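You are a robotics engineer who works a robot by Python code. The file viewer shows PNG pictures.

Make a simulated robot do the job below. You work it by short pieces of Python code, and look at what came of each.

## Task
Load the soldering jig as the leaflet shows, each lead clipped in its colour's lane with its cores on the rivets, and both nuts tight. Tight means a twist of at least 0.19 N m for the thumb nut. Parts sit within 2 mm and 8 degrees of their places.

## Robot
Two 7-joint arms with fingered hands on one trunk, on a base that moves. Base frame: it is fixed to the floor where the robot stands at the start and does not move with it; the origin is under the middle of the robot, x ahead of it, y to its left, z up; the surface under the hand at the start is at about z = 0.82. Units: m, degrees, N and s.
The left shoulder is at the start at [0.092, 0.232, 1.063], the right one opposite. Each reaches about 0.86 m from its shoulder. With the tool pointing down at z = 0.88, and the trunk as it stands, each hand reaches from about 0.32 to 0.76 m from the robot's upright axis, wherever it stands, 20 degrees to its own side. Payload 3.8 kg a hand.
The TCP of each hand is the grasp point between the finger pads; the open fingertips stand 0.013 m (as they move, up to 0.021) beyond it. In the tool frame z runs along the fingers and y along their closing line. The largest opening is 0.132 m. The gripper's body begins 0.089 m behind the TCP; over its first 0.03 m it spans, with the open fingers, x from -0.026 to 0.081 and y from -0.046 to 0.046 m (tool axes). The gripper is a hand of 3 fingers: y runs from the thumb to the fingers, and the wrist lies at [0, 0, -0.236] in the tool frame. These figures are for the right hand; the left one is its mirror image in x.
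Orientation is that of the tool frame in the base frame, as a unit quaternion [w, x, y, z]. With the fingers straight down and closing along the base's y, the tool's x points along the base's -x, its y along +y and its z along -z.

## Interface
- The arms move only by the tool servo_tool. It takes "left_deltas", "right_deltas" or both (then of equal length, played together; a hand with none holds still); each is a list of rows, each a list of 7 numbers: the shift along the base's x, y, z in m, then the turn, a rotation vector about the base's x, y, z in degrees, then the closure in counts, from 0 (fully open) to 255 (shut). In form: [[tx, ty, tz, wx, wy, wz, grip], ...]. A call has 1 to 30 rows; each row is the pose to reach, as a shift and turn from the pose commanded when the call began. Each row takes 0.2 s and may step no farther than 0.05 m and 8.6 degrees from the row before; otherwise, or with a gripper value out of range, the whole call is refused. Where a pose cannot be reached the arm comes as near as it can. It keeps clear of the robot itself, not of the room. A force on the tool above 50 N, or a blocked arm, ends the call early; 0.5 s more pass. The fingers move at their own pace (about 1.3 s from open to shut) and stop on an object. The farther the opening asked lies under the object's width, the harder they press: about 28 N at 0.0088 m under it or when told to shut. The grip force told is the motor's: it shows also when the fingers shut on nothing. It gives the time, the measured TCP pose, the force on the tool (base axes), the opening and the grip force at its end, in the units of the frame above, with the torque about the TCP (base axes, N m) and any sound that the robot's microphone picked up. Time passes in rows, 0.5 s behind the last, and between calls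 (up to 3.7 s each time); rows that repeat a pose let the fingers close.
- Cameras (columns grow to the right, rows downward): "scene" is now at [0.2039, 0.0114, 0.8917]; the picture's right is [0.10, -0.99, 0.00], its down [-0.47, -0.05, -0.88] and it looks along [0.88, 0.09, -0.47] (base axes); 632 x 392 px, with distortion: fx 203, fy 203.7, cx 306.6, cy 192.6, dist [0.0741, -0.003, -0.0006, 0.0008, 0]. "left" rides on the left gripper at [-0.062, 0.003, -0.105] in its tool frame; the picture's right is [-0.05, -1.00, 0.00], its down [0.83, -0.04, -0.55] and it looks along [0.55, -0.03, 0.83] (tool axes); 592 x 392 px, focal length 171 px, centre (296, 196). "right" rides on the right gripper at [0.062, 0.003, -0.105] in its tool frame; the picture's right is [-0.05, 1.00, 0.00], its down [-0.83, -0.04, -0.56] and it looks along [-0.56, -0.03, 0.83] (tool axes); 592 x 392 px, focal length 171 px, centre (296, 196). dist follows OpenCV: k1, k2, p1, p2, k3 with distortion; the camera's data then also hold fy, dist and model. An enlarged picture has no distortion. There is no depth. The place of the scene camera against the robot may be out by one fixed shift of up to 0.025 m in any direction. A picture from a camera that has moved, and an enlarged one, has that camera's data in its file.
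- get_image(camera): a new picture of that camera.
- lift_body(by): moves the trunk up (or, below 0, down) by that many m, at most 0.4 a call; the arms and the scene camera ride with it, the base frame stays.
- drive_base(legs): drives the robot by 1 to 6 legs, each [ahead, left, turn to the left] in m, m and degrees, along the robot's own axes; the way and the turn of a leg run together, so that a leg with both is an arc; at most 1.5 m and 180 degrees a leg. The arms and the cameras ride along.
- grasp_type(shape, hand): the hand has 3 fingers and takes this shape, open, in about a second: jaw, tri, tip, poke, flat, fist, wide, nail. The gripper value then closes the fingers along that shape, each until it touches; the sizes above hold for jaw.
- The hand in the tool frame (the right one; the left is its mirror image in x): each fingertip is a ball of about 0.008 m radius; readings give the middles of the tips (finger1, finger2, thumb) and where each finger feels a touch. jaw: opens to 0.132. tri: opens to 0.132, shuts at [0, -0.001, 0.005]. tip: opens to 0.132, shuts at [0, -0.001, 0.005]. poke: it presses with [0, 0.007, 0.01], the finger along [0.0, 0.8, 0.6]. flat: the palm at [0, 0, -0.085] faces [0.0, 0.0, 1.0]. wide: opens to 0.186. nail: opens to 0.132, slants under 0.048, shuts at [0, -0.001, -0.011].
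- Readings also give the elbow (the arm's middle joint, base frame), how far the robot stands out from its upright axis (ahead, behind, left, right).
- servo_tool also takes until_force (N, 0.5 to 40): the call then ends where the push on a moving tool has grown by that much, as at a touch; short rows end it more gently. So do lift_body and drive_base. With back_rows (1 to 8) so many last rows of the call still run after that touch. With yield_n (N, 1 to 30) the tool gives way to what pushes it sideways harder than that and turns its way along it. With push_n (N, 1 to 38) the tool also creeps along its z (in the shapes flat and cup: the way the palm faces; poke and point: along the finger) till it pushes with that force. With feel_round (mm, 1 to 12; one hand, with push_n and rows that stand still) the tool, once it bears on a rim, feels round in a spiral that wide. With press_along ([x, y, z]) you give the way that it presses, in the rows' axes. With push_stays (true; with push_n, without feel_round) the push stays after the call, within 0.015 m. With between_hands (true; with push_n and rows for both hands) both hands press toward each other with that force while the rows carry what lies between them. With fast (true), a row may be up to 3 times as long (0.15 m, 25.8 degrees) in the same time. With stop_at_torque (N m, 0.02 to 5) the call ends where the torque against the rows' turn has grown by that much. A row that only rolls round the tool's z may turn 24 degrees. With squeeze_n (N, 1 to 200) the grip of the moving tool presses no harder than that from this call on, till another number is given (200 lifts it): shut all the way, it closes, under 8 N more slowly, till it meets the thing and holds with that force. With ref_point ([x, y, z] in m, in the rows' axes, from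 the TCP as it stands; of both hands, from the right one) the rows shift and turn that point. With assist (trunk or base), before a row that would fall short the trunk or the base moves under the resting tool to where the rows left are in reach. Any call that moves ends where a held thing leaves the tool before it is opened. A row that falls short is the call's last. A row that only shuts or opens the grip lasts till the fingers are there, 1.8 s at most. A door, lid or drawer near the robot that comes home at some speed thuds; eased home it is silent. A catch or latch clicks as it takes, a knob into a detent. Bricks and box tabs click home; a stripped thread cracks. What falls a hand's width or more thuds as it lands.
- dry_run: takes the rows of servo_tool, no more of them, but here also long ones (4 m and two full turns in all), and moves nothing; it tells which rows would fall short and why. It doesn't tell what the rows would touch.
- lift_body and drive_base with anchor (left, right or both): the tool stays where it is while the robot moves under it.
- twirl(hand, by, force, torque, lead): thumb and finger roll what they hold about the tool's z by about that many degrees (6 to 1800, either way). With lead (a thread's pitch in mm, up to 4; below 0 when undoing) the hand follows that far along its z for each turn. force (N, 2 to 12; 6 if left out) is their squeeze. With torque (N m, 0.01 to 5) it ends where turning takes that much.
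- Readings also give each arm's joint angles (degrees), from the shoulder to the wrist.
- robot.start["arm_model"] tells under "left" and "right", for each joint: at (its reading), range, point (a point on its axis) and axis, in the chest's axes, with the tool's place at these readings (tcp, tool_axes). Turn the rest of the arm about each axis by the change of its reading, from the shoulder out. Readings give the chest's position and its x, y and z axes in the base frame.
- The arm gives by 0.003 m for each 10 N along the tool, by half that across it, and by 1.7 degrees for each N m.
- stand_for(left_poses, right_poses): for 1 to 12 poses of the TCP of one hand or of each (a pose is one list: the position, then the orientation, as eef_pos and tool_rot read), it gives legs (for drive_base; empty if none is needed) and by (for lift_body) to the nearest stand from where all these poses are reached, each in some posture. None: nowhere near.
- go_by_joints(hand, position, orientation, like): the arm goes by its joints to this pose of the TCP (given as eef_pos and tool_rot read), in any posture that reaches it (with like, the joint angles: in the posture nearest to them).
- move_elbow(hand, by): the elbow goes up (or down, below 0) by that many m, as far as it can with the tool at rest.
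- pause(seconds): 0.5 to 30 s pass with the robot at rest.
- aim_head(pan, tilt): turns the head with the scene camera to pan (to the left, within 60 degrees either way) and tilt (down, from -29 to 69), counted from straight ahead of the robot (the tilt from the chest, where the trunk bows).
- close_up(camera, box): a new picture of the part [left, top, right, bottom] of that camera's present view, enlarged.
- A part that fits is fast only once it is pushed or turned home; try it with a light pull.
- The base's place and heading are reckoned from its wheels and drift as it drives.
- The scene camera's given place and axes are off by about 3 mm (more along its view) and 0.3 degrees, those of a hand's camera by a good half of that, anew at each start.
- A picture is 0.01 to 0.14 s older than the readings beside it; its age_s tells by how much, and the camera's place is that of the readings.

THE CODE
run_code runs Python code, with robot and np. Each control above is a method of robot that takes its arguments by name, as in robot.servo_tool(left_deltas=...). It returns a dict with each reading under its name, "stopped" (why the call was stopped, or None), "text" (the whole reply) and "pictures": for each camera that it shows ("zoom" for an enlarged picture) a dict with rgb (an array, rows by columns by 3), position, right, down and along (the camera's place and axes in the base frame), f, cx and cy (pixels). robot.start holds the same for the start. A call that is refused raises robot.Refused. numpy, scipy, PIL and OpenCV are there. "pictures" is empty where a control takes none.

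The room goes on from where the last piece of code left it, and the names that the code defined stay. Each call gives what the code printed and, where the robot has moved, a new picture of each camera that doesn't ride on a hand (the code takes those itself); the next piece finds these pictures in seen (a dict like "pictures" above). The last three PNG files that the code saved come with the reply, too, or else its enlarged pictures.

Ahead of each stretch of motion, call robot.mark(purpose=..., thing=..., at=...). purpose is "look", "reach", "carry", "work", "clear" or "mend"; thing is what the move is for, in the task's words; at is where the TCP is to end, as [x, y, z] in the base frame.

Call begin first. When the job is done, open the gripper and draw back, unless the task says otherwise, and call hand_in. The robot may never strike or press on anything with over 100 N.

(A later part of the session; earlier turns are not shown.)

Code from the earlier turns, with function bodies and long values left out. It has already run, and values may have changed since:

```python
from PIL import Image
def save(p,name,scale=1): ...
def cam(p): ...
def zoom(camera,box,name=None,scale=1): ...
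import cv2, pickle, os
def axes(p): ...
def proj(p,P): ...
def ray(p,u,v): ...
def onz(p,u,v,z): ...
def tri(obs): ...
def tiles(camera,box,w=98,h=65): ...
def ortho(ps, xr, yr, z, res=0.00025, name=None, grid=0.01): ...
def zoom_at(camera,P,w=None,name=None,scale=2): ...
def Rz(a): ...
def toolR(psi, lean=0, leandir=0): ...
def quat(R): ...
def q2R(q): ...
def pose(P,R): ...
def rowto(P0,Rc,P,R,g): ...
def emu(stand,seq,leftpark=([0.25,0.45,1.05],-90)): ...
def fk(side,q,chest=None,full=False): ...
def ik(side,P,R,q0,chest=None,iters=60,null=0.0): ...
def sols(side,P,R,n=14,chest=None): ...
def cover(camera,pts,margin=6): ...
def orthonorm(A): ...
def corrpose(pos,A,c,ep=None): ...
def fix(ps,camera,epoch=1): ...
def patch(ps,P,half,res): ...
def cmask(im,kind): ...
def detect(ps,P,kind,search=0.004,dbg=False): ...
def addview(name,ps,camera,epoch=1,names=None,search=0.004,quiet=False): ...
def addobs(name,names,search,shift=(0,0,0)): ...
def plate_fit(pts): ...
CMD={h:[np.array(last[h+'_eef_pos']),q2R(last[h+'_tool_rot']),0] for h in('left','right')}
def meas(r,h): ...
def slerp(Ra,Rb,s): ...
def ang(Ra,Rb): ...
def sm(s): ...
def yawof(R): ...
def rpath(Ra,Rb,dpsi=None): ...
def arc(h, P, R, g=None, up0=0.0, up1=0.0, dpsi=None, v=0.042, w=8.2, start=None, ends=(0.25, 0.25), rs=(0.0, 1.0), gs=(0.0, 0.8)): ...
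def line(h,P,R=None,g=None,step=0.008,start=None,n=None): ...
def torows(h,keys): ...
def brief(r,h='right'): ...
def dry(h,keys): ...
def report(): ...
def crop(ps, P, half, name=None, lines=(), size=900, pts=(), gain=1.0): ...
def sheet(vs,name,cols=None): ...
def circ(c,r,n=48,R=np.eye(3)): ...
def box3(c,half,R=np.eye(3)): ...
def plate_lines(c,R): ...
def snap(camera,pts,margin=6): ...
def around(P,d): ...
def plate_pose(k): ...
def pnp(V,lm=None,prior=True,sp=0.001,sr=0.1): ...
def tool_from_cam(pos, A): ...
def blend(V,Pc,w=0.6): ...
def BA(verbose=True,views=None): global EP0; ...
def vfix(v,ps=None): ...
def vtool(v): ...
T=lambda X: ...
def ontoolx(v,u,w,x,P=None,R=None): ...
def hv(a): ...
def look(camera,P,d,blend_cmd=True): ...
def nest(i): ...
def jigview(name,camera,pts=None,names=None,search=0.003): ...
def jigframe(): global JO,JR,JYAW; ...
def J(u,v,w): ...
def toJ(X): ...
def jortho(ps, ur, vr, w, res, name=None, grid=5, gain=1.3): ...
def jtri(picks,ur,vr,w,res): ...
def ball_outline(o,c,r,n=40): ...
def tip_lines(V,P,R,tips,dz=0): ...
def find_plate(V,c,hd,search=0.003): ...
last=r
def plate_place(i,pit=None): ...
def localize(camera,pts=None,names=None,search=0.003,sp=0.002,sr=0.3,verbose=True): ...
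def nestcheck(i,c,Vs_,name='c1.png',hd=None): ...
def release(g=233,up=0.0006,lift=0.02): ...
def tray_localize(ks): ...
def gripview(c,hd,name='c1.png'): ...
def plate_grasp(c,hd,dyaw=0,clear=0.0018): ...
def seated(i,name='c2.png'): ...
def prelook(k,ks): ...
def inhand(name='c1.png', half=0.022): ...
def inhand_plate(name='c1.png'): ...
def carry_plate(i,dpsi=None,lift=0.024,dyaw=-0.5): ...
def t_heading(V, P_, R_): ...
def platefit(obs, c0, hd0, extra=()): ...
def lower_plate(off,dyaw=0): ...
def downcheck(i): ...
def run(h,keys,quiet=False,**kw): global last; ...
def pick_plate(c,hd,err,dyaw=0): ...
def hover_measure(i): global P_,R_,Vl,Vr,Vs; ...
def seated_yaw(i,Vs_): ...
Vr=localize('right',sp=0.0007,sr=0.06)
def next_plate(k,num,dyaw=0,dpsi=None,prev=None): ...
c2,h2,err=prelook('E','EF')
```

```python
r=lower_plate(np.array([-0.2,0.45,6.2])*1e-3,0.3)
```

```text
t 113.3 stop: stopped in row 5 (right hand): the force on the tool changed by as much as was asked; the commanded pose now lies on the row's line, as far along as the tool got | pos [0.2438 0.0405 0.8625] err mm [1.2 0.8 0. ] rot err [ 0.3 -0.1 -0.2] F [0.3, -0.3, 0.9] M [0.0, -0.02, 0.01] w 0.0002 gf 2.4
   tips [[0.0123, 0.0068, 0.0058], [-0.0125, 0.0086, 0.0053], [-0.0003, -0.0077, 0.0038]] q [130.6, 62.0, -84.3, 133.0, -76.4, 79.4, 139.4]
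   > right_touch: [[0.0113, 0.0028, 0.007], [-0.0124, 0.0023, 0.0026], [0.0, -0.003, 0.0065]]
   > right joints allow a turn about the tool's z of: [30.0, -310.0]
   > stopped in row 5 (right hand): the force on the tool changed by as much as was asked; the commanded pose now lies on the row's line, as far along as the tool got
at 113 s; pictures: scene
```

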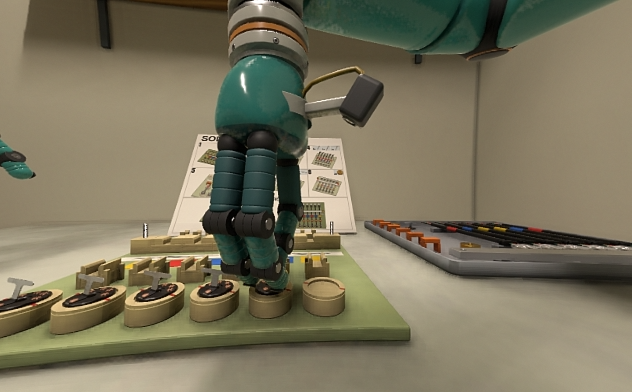

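```python
downcheck(4)
```

```text
at 113 s; pictures: c1.png
```

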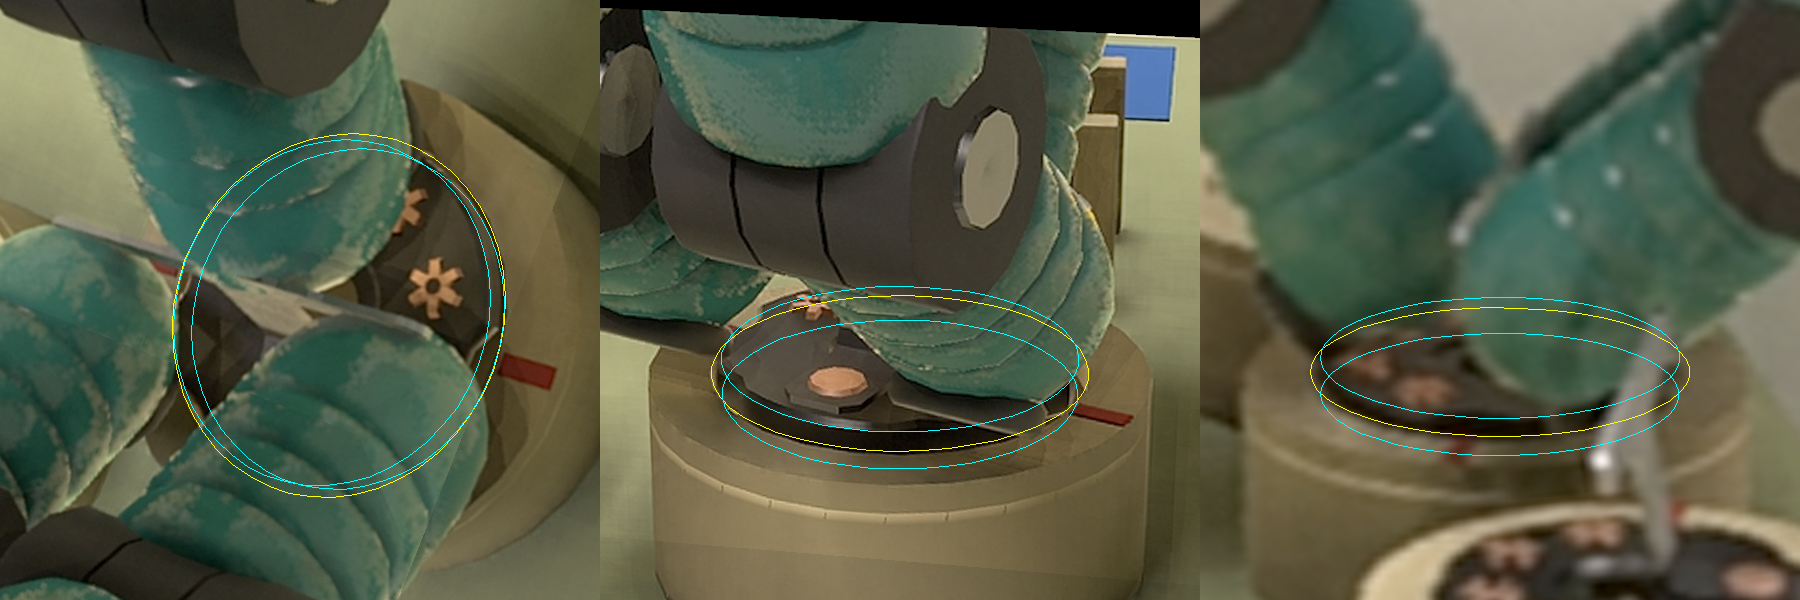

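```python
r=next_plate('F',6,0.5)
```

```text
25
t 120.8 stop: None | pos [ 0.6138 -0.2707  0.8677] err mm [-0.9  0.8  0.1] rot err [-0.5  0.1 -0.6] F [-0.8, -0.4, 0.1] M [-0.02, 0.02, -0.01] w 0.0114 gf 0.0
   tips [[0.012, 0.014, 0.0066], [-0.0112, 0.0139, 0.0063], [-0.0001, -0.0148, 0.0034]] q [107.7, 80.8, -74.2, 56.4, -82.7, 92.6, -139.8]
   > right joints allow a turn about the tool's z of: [310.0, -30.0]
at 121 s; pictures: scene
```

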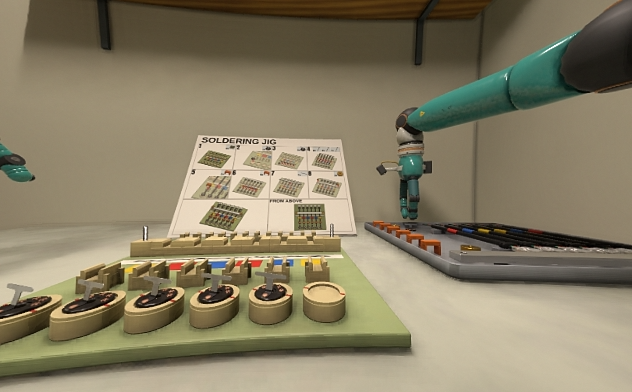

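```python
seated(4); c2,h2,err=prelook('F','F')
RF=cover('right',[[x,y,z] for x in (0.38,0.655) for y in (-0.51,-0.18) for z in (0.82,0.845)])
VF=dict(cam='right',epoch=1,pos=np.array(RF[0]['position']),A=orthonorm(axes(RF[0])),obs={},ps=RF); blend(VF,CMD['right'][0])
```

```text
right 4 of 4 med 0.05 [-0.21  0.11  0.02] [-0. -0. -0.]
tool-cmd [-0.47 -0.01  0.35]
yaw err -0.54
rivets [0, 1, 2, 3] res 0.04 shift [-0.03 -0.07 -0.29]
at 121 s; pictures: c2.png, c1.png
```

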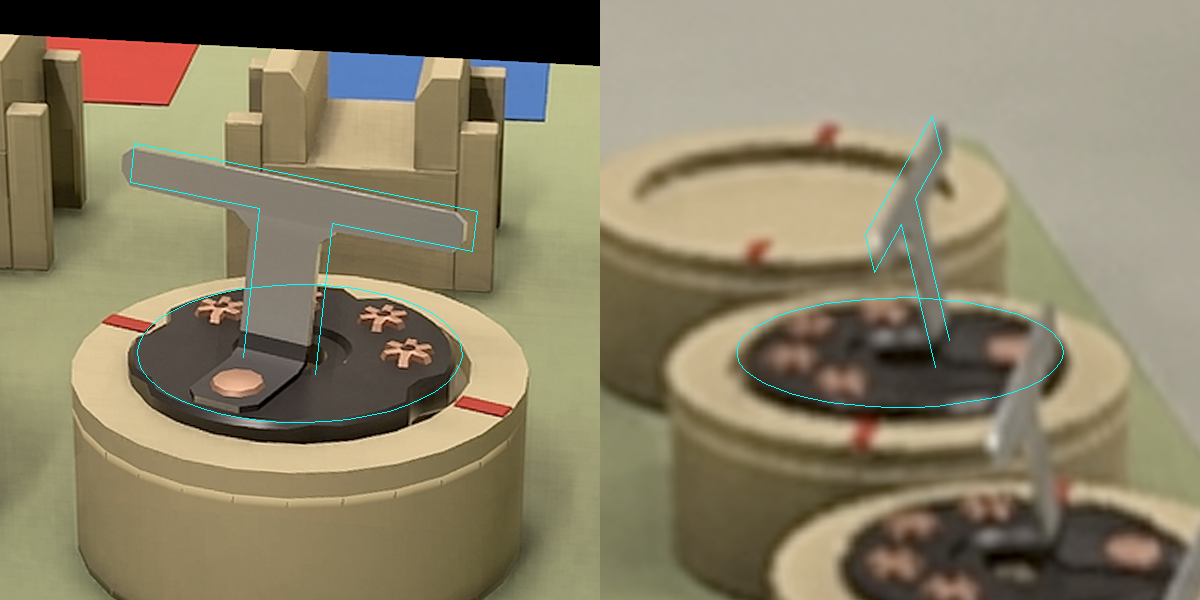

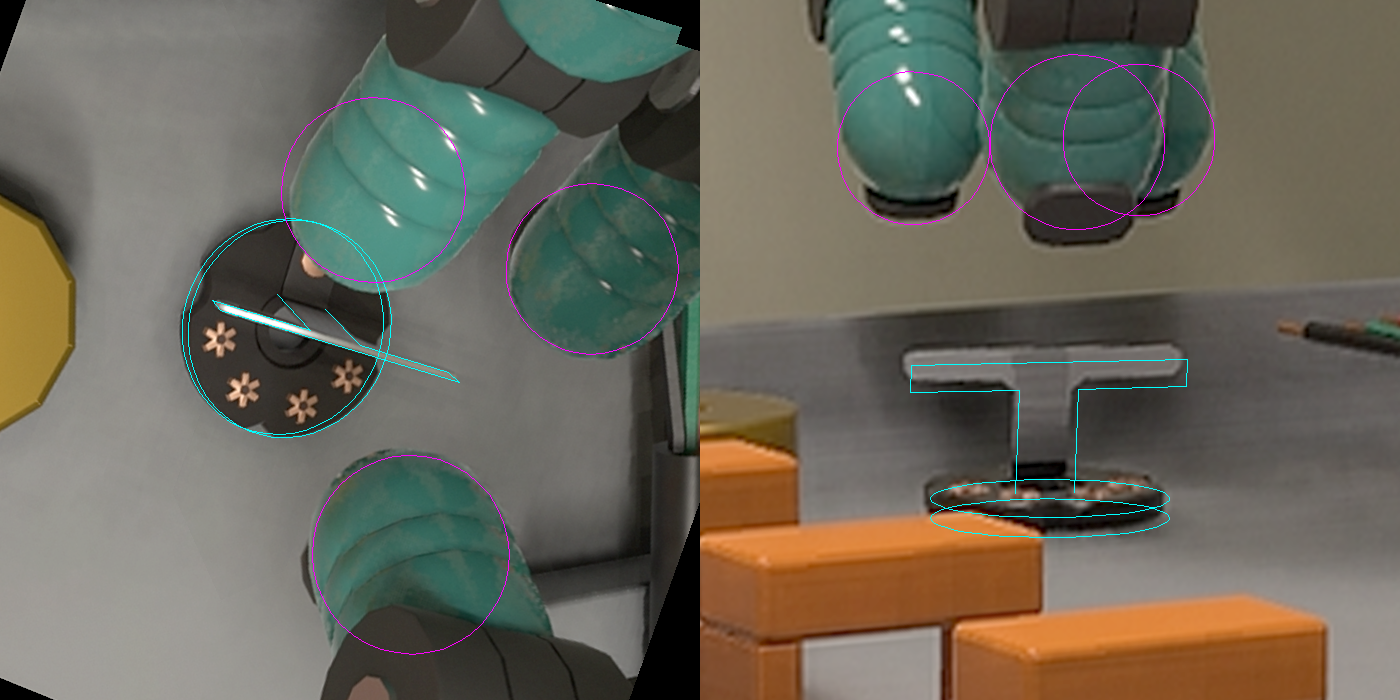

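```python
Pg,Rg,r=pick_plate(c2,h2,err+[0,0,0.0003]-0.0002*CMD['right'][1][:,0],0.5)
inhand_plate()
```

```text
t 123.1 stop: None | pos [ 0.6155 -0.2708  0.8448] err mm [0.4 0.9 1.8] rot err [-0.4 -0.  -0.3] F [-0.4, 0.6, 0.5] M [-0.04, 0.0, 0.02] w 0.0 gf 3.2
   tips [[0.0126, 0.0076, 0.0062], [-0.0114, 0.0058, 0.0063], [0.0001, -0.0091, 0.0053]] q [105.0, 80.7, -74.2, 57.4, -82.3, 89.7, -139.5]
   > left_mean force: [0.0, -0.08, -0.04]
   > right_mean force: [-0.27, 0.38, 0.2]
   > right_touch: [[0.0116, 0.0009, 0.0033], [-0.0109, -0.0001, 0.0039], [0.0001, -0.0025, 0.0046]]
   > right joints allow a turn about the tool's z of: [310.0, -30.0]
at 123 s; pictures: scene, c1.png
```

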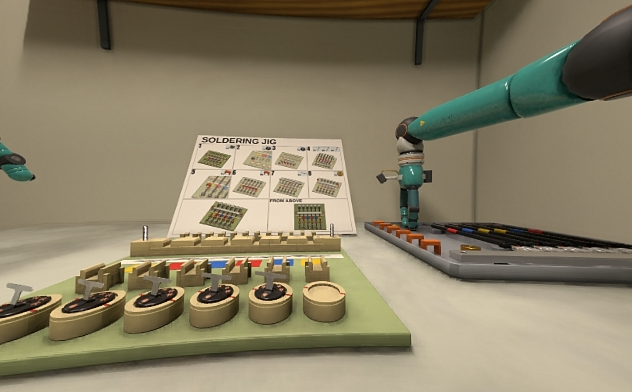

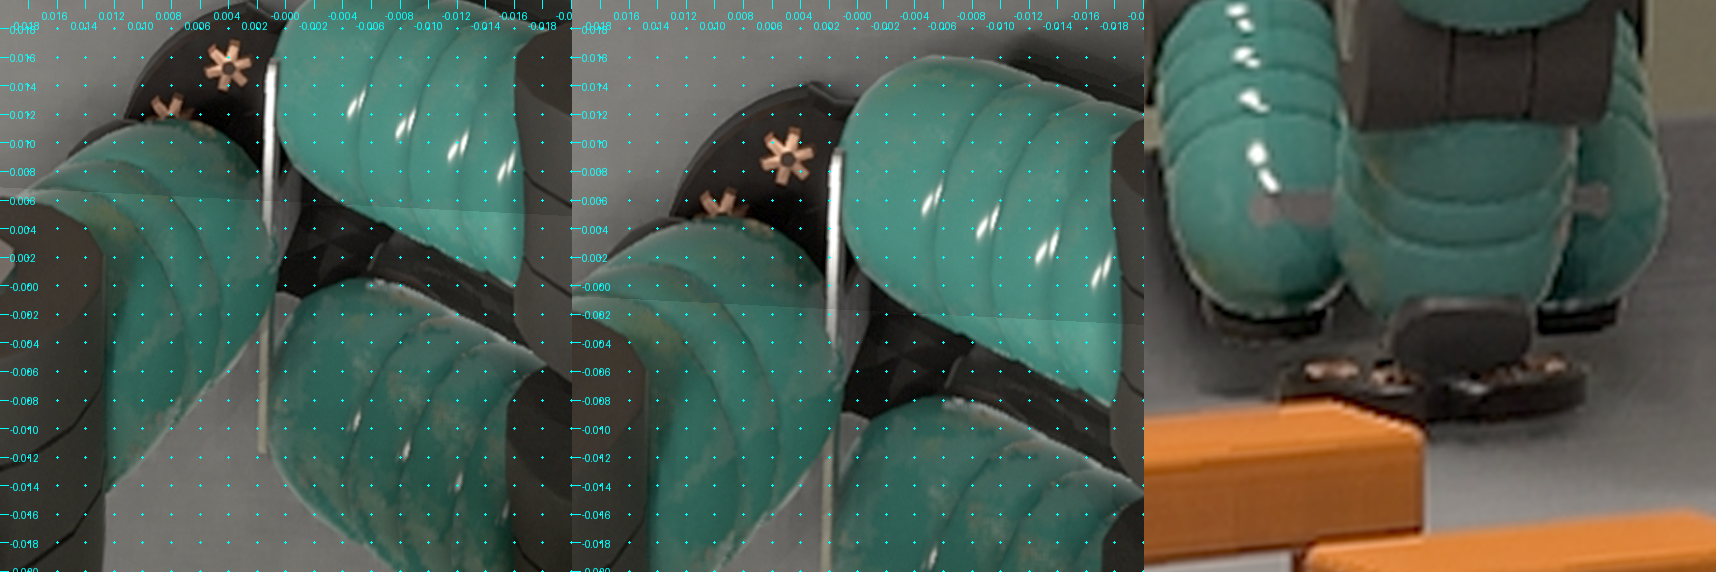

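```python
PIT=np.array([0.0,-0.0014,0.0157]); FF=np.array([0.0012,0.0004,0.0])
r=carry_plate(5,dyaw=1.5)
```

```text
27
t 129.0 stop: None | pos [ 0.2422 -0.0014  0.8704] err mm [-0.5  0.8  2.4] rot err [ 0.2  0.1 -0.2] F [0.6, 0.0, 0.8] M [0.01, -0.02, -0.04] w 0.0 gf 2.7
   tips [[0.0116, 0.0058, 0.0058], [-0.0118, 0.0042, 0.0052], [0.0008, -0.0056, 0.0033]] q [128.1, 70.3, -80.4, 138.7, -74.8, 81.8, 134.5]
   > right joints allow a turn about the tool's z of: [40.0, -310.0]
   > heard: thud
at 129 s; pictures: scene
```

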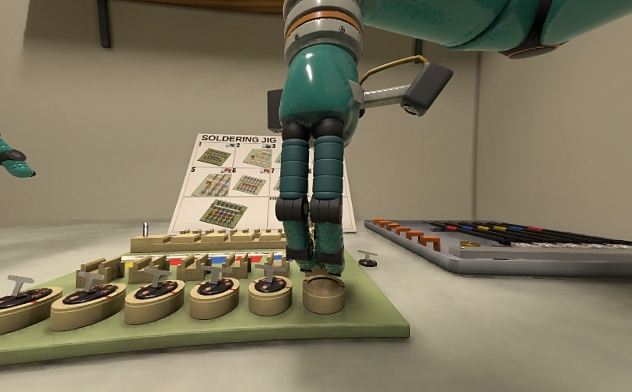

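```python
off=hover_measure(5)
for i in (3,4): seated_yaw(i,(Vr,))
```

```text
right 11 of 11 med 0.06 [ 0.38 -0.34 -0.92] [-0.12  0.04 -0.02]
scene 7 of 7 med 0.05 [-0.19  0.02  0.18] [ 0.01  0.05 -0.04]
tool-cmd [-0.85  0.11  1.73] hand heading off 1.34
no rivet
3 right rivets [0, 1, 2, 3, 4] res 0.11 shift [0.58 0.38 3.31]
      -> off [0.58 0.38] yaw 1.3
4 right rivets [2, 3] res 0.03 shift [-0.37  0.79  1.  ]
      -> off [-0.37  0.79] yaw -1.0
at 129 s; pictures: c1.png
```

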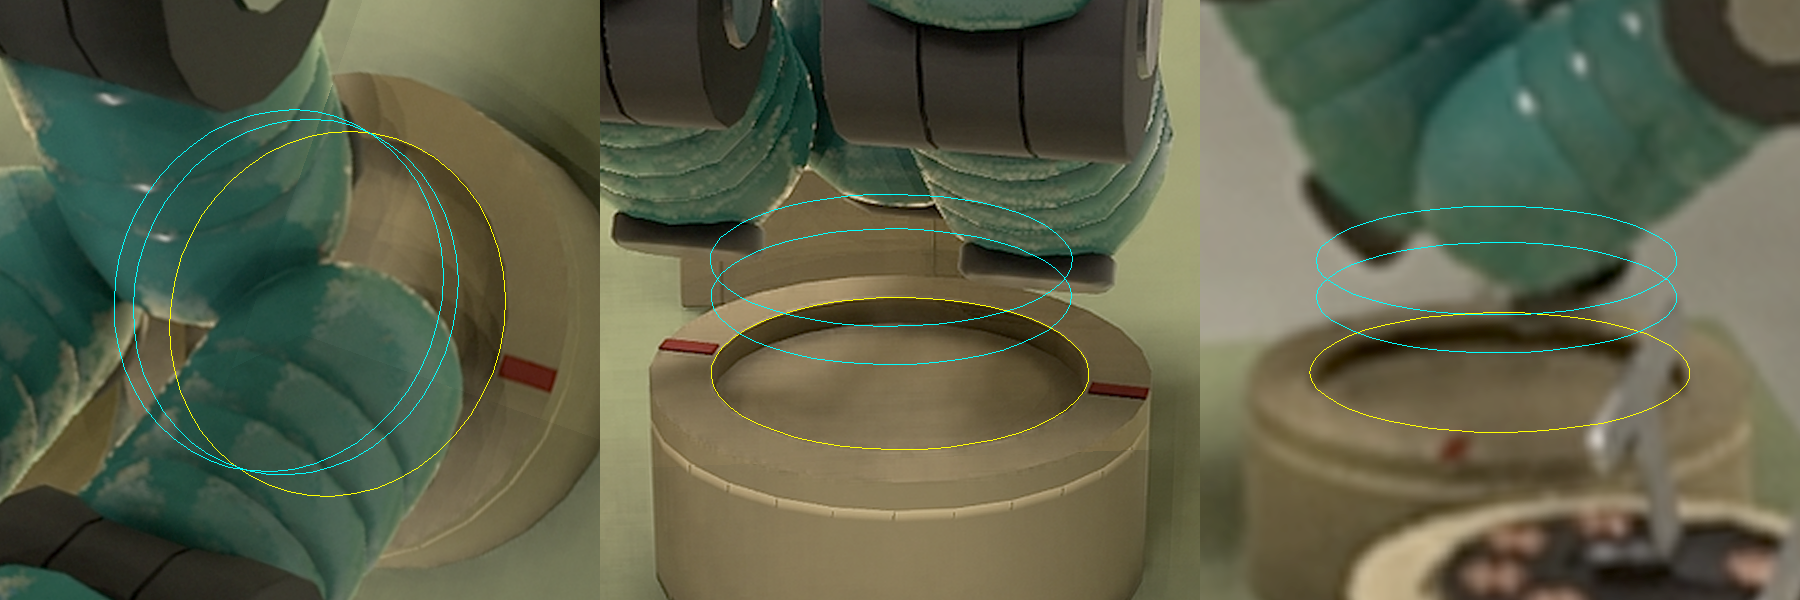

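```python
ps_=fix(robot.get_image(camera='scene')['pictures']['scene'],'scene')
X=onz(ps_,367,262,0.8235); print(X)
Vs2=look('scene',X+[0,0,0.005],0.03); Vr2=look('right',X,0.03); Vr2['d']=Vr['d']
va,vb=[crop(vfix(V),X+[0,0,0.004],0.03,size=700,gain=1.3) for V in (Vr2,Vs2)]
sheet([va,vb],'c1.png')
```

```text
[ 0.35873014 -0.07552479  0.8235    ]
at 129 s; pictures: c1.png
```

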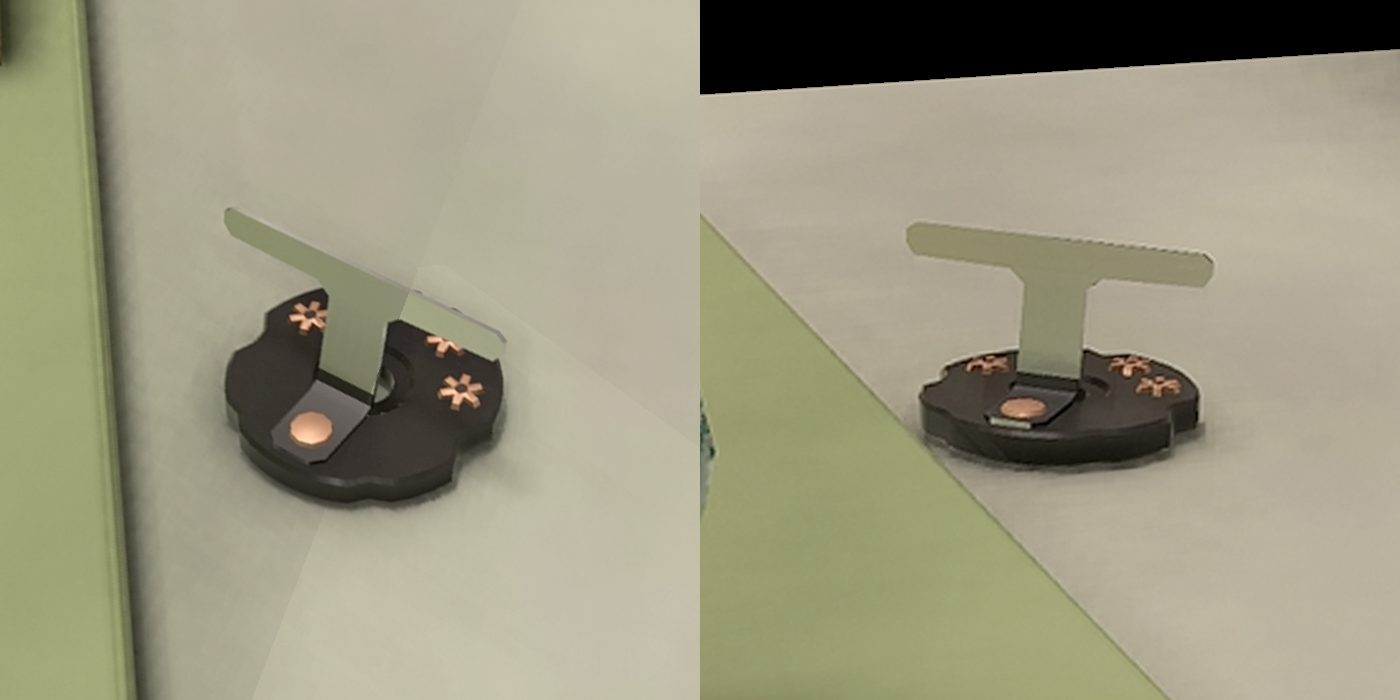

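```python
x=platefit([(va,0,461,390),(va,3,310,316),(va,4,311,428),(vb,0,458,385),(vb,1,430,364),(vb,3,287,364),(vb,4,323,408)],X,-38); print(np.round(x,2))
cF=x[:3]*1e-3; hF=x[3]
E=[onz(va,90,100,0.832),onz(va,133,690,0.832)]; print([toJ(e) for e in E],'plate',toJ(cF))
for out in (0.013,0.0105,0.0075):
    b=cF-hv(hF)*out+hv(hF+90)*0.012; print(out,'ball edge v',toJ(b)[1]+7.75)
```

```text
res [1.5 1.9 1.6 1.4 0.8 1.3 1. ]
[ 3.5917e+02 -7.6620e+01  8.2359e+02 -3.9060e+01  2.8000e-01 -8.1000e-01]
[array([ 144.3, -159.8,   -0.2]), array([  77.5, -159.8,   -0.2])] plate [ 114.4 -181.4   -8.6]
0.013 ball edge v -156.05
0.0105 ball edge v -157.75
0.0075 ball edge v -159.65
at 129 s; pictures: none, as the robot has not moved
```

```python
Rg=toolR(hF+90+0.5)
def PF(out,z): return np.r_[(cF+hv(hF)*(0.0115-out))[:2],z]   # TCP for the finger balls 'out' in front of the plate's centre
robot.mark(purpose="mend", thing="dropped plate 6", at=PF(0.0057,0.8389).tolist())
keys=arc('right',PF(0.0105,0.866),Rg,g=241,up0=0.05,up1=0.04,v=0.03,ends=(0.4,0.5)); keys+=line('right',PF(0.0105,0.860),start=keys[-1],n=1)
r=run('right',keys)
```

```text
t 131.3 stop: None | pos [ 0.3595 -0.0777  0.8602] err mm [-0.5 -0.4  0.2] rot err [ 0.   0.  -0.3] F [-0.4, 0.7, 0.8] M [0.0, 0.01, 0.0] w 0.0066 gf 0.1
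   tips [[0.0119, 0.0115, 0.0044], [-0.0122, 0.011, 0.0054], [0.0004, -0.0135, 0.004]] q [120.6, 87.5, -82.6, 126.6, -77.8, 83.2, 124.2]
   > right joints allow a turn about the tool's z of: [50.0, -290.0]
at 131 s; pictures: scene
```

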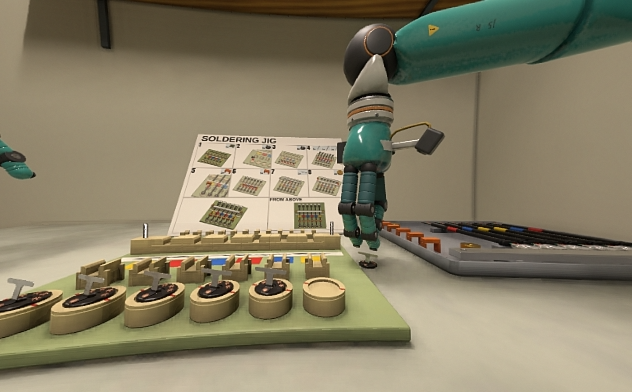

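```python
Vr=localize('right',sp=0.0007,sr=0.06); P_,R_=vtool(Vr); err=P_-CMD['right'][0]; print('tool-cmd',np.round(err*1e3,2),round(yawof(R_)-90-hF,2))
Vr['ps']=look('right',cF+[0,0,0.01],0.03)['ps']; Vs2=look('scene',cF+[0,0,0.02],0.035)
o=find_plate(Vr,cF,hF)
sheet([crop(vfix(V),cF+[0,0,0.015],0.035,lines=plate_lines(cF,Rz(hF))+tip_lines(V,P_,R_,last['right_fingertips']),size=750,gain=1.4) for V in (Vr,Vs2)],'c1.png')
```

```text
right 9 of 9 med 0.08 [ 1.12 -0.38 -0.71] [ 0.01  0.09 -0.11]
tool-cmd [-2.08  0.31  0.7 ] 0.29
rivets [0, 1, 2, 3] res 0.05 shift [-0.28  0.1  -0.26]
at 131 s; pictures: c1.png
```

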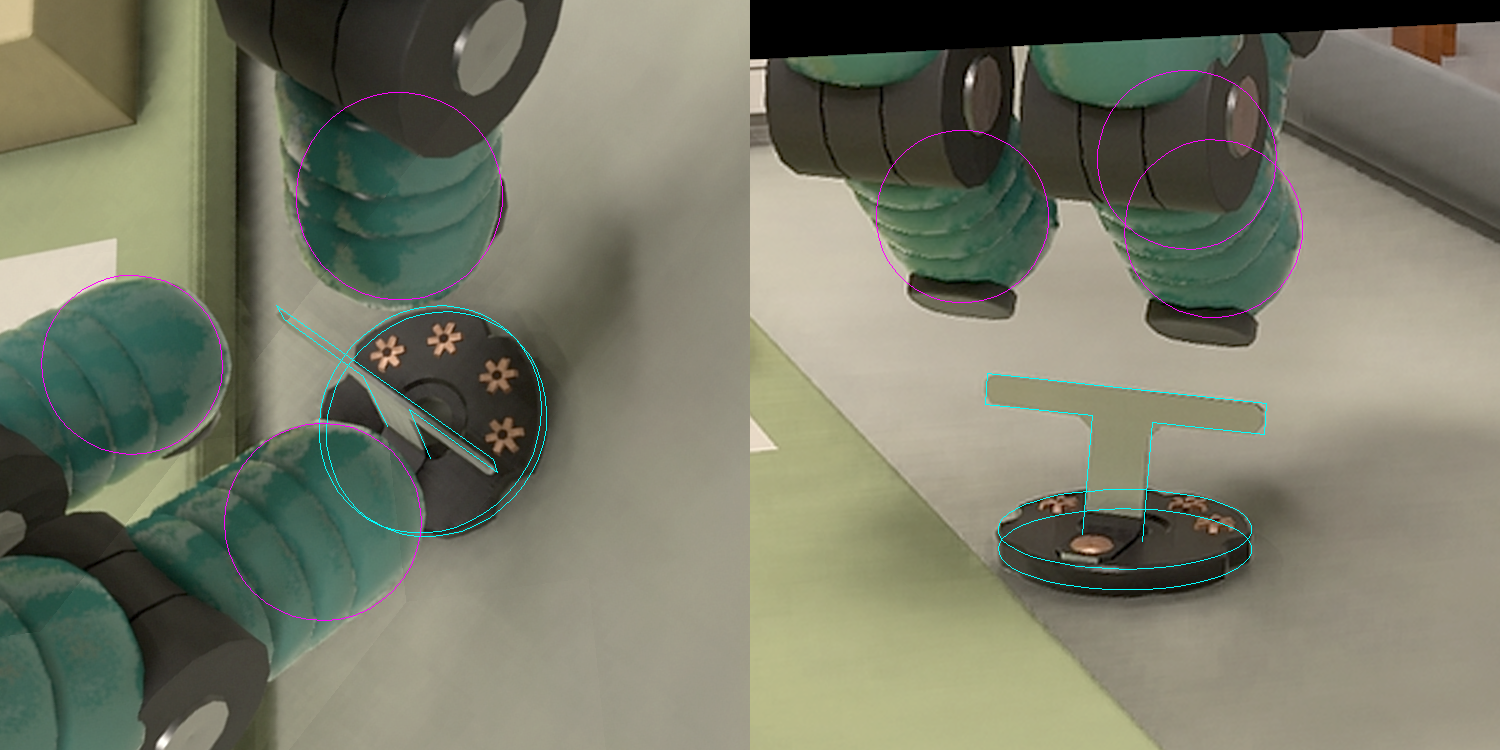

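```python
cF=o[0]
keys=line('right',PF(0.0100,0.8440)-err,n=2); keys+=line('right',PF(0.0060,0.8388)-err,start=keys[-1],n=3); Pg=keys[-1][0]
keys+=[(Pg,Rg,255)]*4
r=run('right',keys,squeeze_n=4)
inhand_plate()
```

```text
t 133.8 stop: None | pos [ 0.3653 -0.0794  0.8372] err mm [ 0.1  0.9 -0.9] rot err [-0.1 -0.2 -0.3] F [0.2, -0.4, 0.8] M [-0.03, 0.01, 0.0] w 0.0004 gf 3.9
   tips [[0.0123, 0.008, 0.0048], [-0.0115, 0.0078, 0.0051], [0.0001, -0.0105, 0.005]] q [120.3, 87.5, -86.5, 126.4, -80.3, 80.1, 123.4]
   > left_mean force: [-0.29, 0.19, -0.18]
   > right_mean force: [0.36, -0.29, 1.56]
   > right_touch: [[0.0102, 0.0037, 0.0075], [-0.0106, 0.0035, 0.0067], [0.0004, -0.0116, 0.0152]]
   > right joints allow a turn about the tool's z of: [50.0, -290.0]
at 134 s; pictures: scene, c1.png
```

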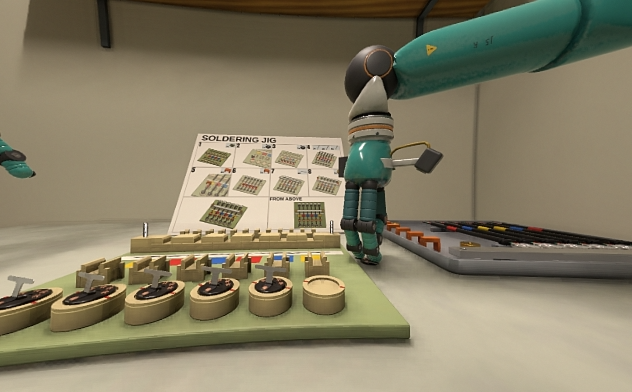

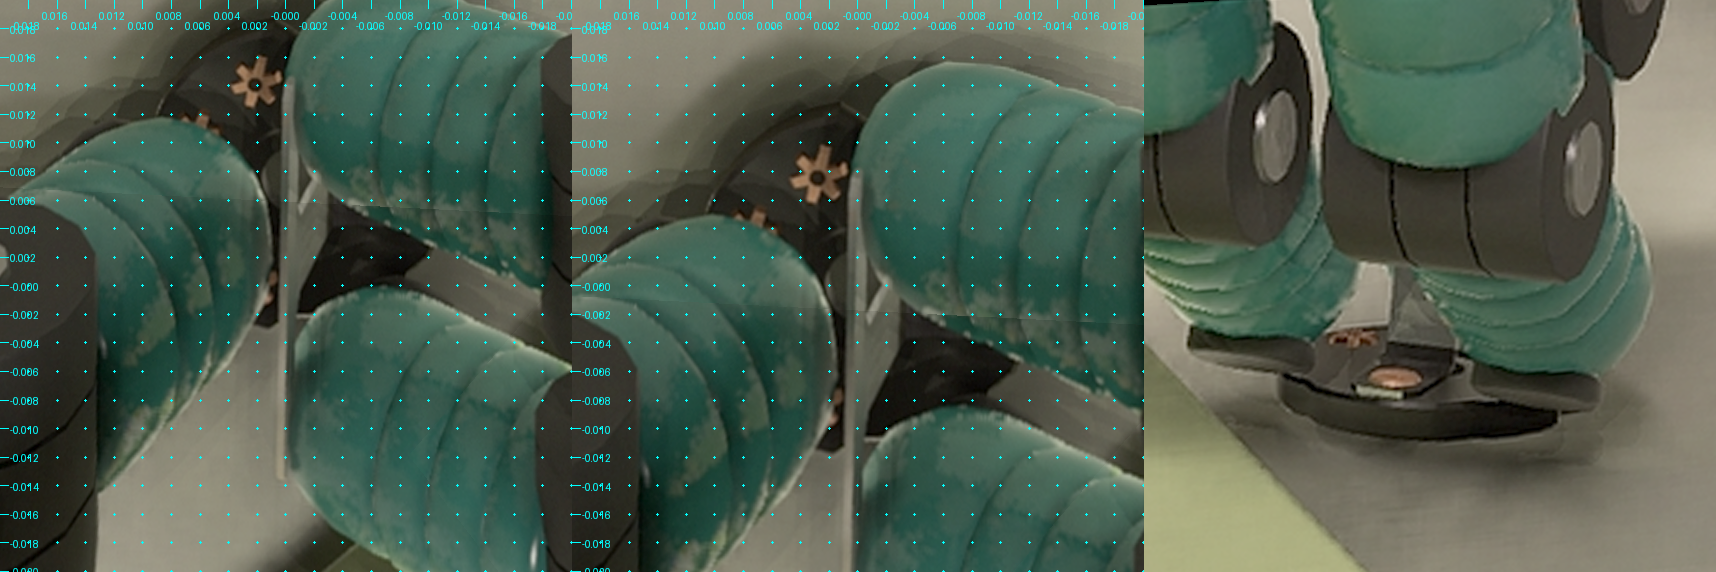

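```python
r=run('right',line('right',Pg+[0,0,0.003],n=4)+[(Pg+[0,0,0.003],Rg,255)])
inhand_plate()
```

```text
t 134.9 stop: None | pos [ 0.3659 -0.0812  0.8405] err mm [ 0.7 -0.9 -0.6] rot err [ 0.1 -0.2 -0.4] F [0.2, -0.4, -0.4] M [0.02, 0.0, 0.02] w 0.0 gf 4.1
   tips [[0.0123, 0.008, 0.0048], [-0.012, 0.0073, 0.0044], [0.0004, -0.0078, 0.004]] q [120.6, 87.6, -86.2, 126.1, -79.9, 80.4, 123.2]
   > right_touch: [[0.0113, 0.0025, 0.0062], [-0.0115, 0.002, 0.0062], [-0.0002, -0.002, 0.004]]
   > right joints allow a turn about the tool's z of: [50.0, -290.0]
at 135 s; pictures: scene, c1.png
```

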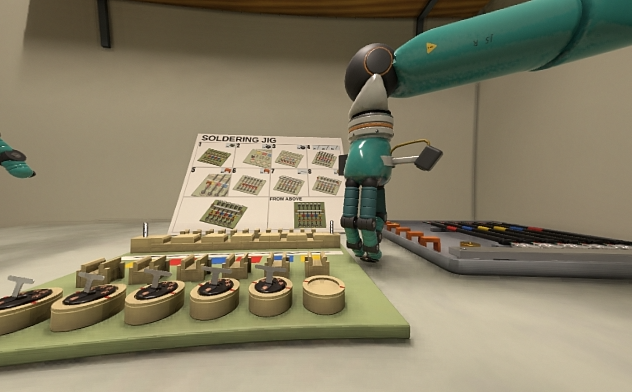

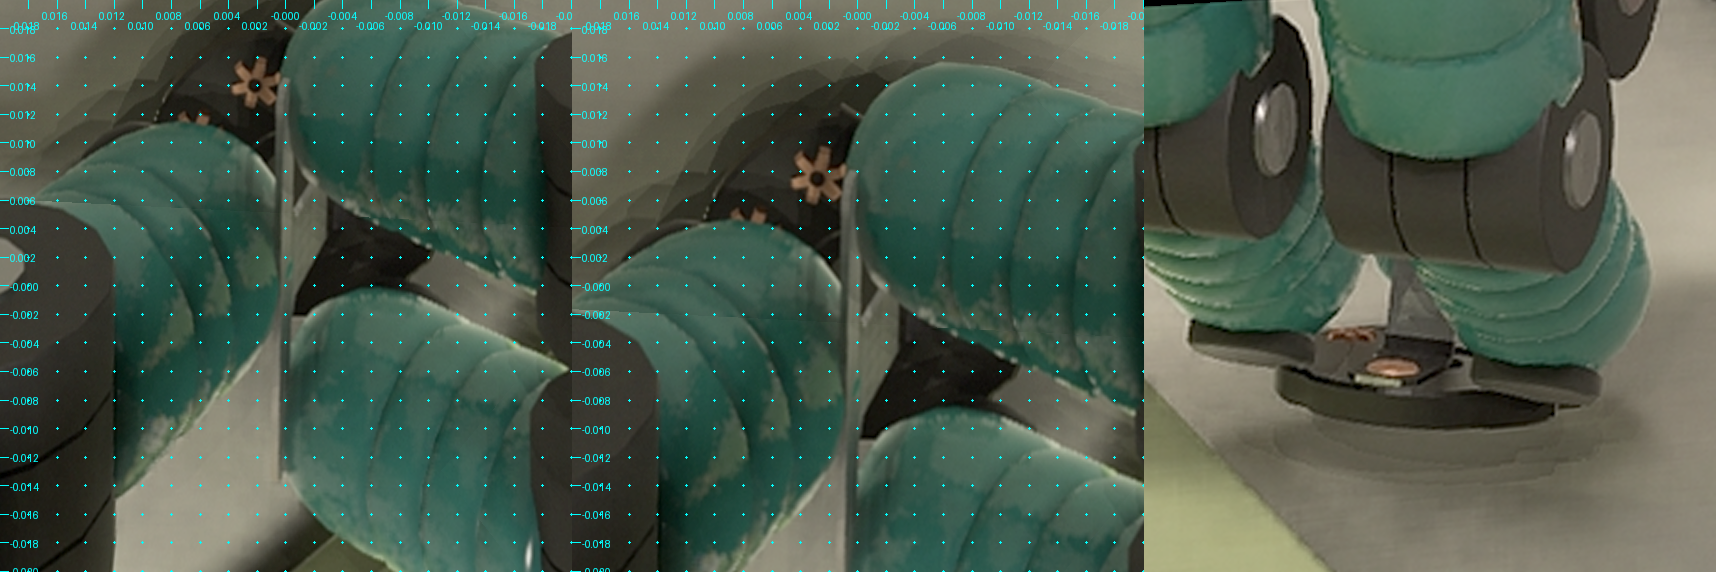

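```python
PIT=np.array([-0.0004,0.0002,0.0147]); FF=np.array([0.0009,0.0,-0.0005])
Pp,Rp=plate_place(5); Pp=Pp+FF+[0,0,0.0004]; Rp=Rz(1.0)@Rp
robot.mark(purpose="carry", thing="plate 6 to its nest", at=Pp.tolist())
keys=line('right',CMD['right'][0]+[0,0,0.02],step=0.01)
keys+=arc('right',Pp+[0,0,0.013],Rp,up0=0.03,up1=0.02,start=keys[-1],v=0.03,ends=(0,0.4)); keys+=line('right',Pp+[0,0,0.005],start=keys[-1],n=2)
r=run('right',keys)
```

```text
t 137.5 stop: None | pos [ 0.2441 -0.0023  0.8675] err mm [0.3 1.2 1. ] rot err [ 0.4  0.2 -0.1] F [0.0, 1.1, 1.1] M [-0.04, -0.03, 0.04] w 0.0 gf 3.9
   tips [[0.0123, 0.008, 0.0048], [-0.012, 0.0073, 0.0044], [0.0004, -0.0078, 0.004]] q [126.1, 70.7, -80.0, 139.1, -76.1, 81.6, 135.0]
   > right_touch: [[0.0105, 0.003, 0.0061], [-0.0113, 0.003, 0.0059], [0.0005, -0.002, 0.0038]]
   > right joints allow a turn about the tool's z of: [40.0, -310.0]
at 138 s; pictures: scene
```

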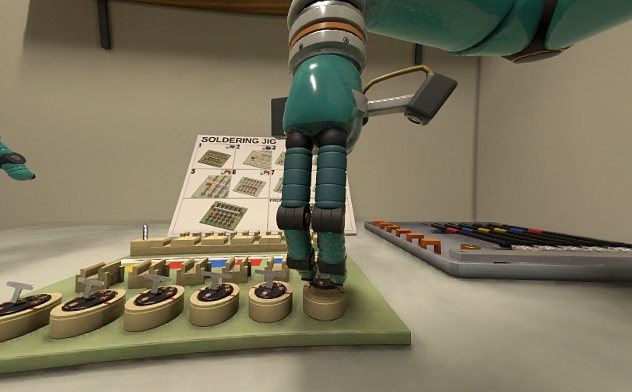

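```python
off=hover_measure(5)
```

```text
right 12 of 12 med 0.05 [ 0.63 -0.11 -1.06] [-0.08  0.04 -0.05]
scene 7 of 7 med 0.05 [-0.18  0.03  0.07] [ 0.    0.04 -0.03]
tool-cmd [-1.24 -0.56  1.2 ] hand heading off 0.66
plate-nest [-0.48 -0.42  6.94] in tool [-0.4   0.29 14.77]
at 138 s; pictures: c1.png
```

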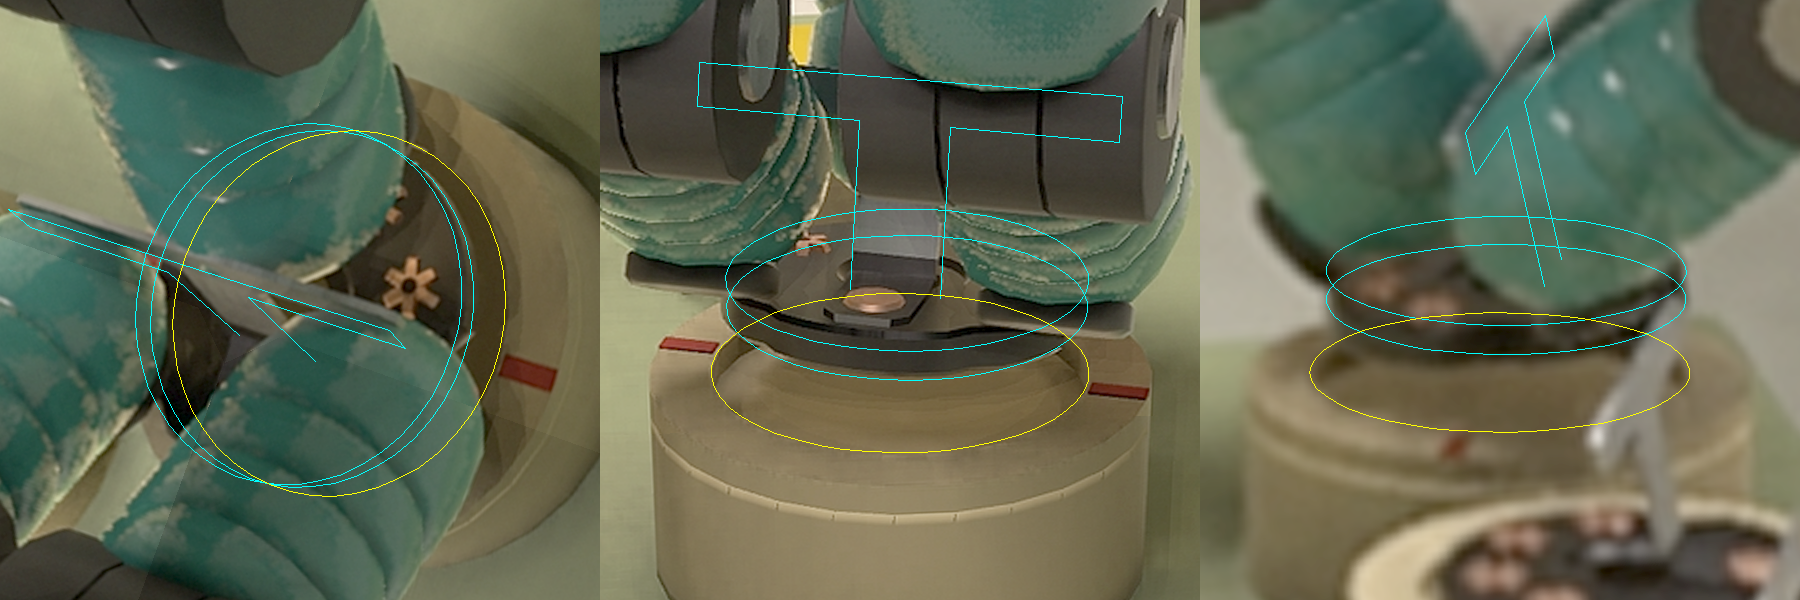

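```python
r=lower_plate(np.array([-0.15,-0.2,6.9])*1e-3,0.3)
```

```text
t 139.1 stop: stopped in row 5 (right hand): the force on the tool changed by as much as was asked; the commanded pose now lies on the row's line, as far along as the tool got | pos [ 0.2429 -0.0016  0.8629] err mm [-1.   1.7  1. ] rot err [ 0.3  0.  -0.3] F [0.1, 0.1, 1.4] M [0.01, 0.02, 0.0] w 0.0 gf 4.2
   tips [[0.0126, 0.0071, 0.0045], [-0.012, 0.0073, 0.0044], [-0.0001, -0.0077, 0.0049]] q [126.5, 70.5, -81.6, 139.5, -77.3, 80.6, 135.1]
   > right_touch: [[0.0111, 0.0013, 0.0057], [-0.0107, 0.0019, 0.0041], [0.0006, -0.0048, 0.0063]]
   > right joints allow a turn about the tool's z of: [40.0, -310.0]
   > stopped in row 5 (right hand): the force on the tool changed by as much as was asked; the commanded pose now lies on the row's line, as far along as the tool got
at 139 s; pictures: scene
```

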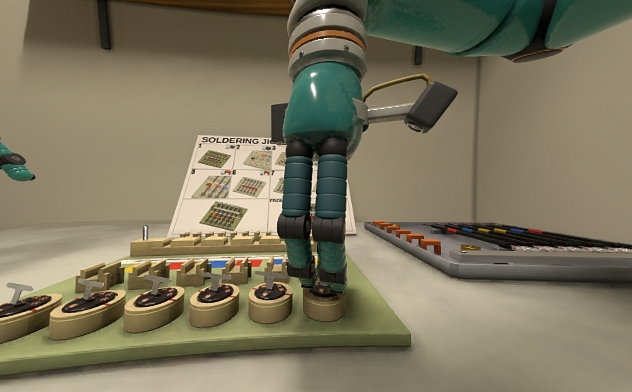

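```python
downcheck(5)
R2v=vfix('R2'); R1v=vfix('R1'); R0v=vfix('R0')
ims=[]
for ps in (R0v,R2v,vfix(VF)):
    ortho(ps,(0.37,0.655),(-0.385,-0.30),0.838,0.00025,'tmp.png'); ims.append(Image.open('tmp.png').copy().point(lambda v:255*(v/255)**0.75))
os.remove('tmp.png'); sheet(ims,'c2.png')
```

```text
at 139 s; pictures: c1.png, c2.png
```

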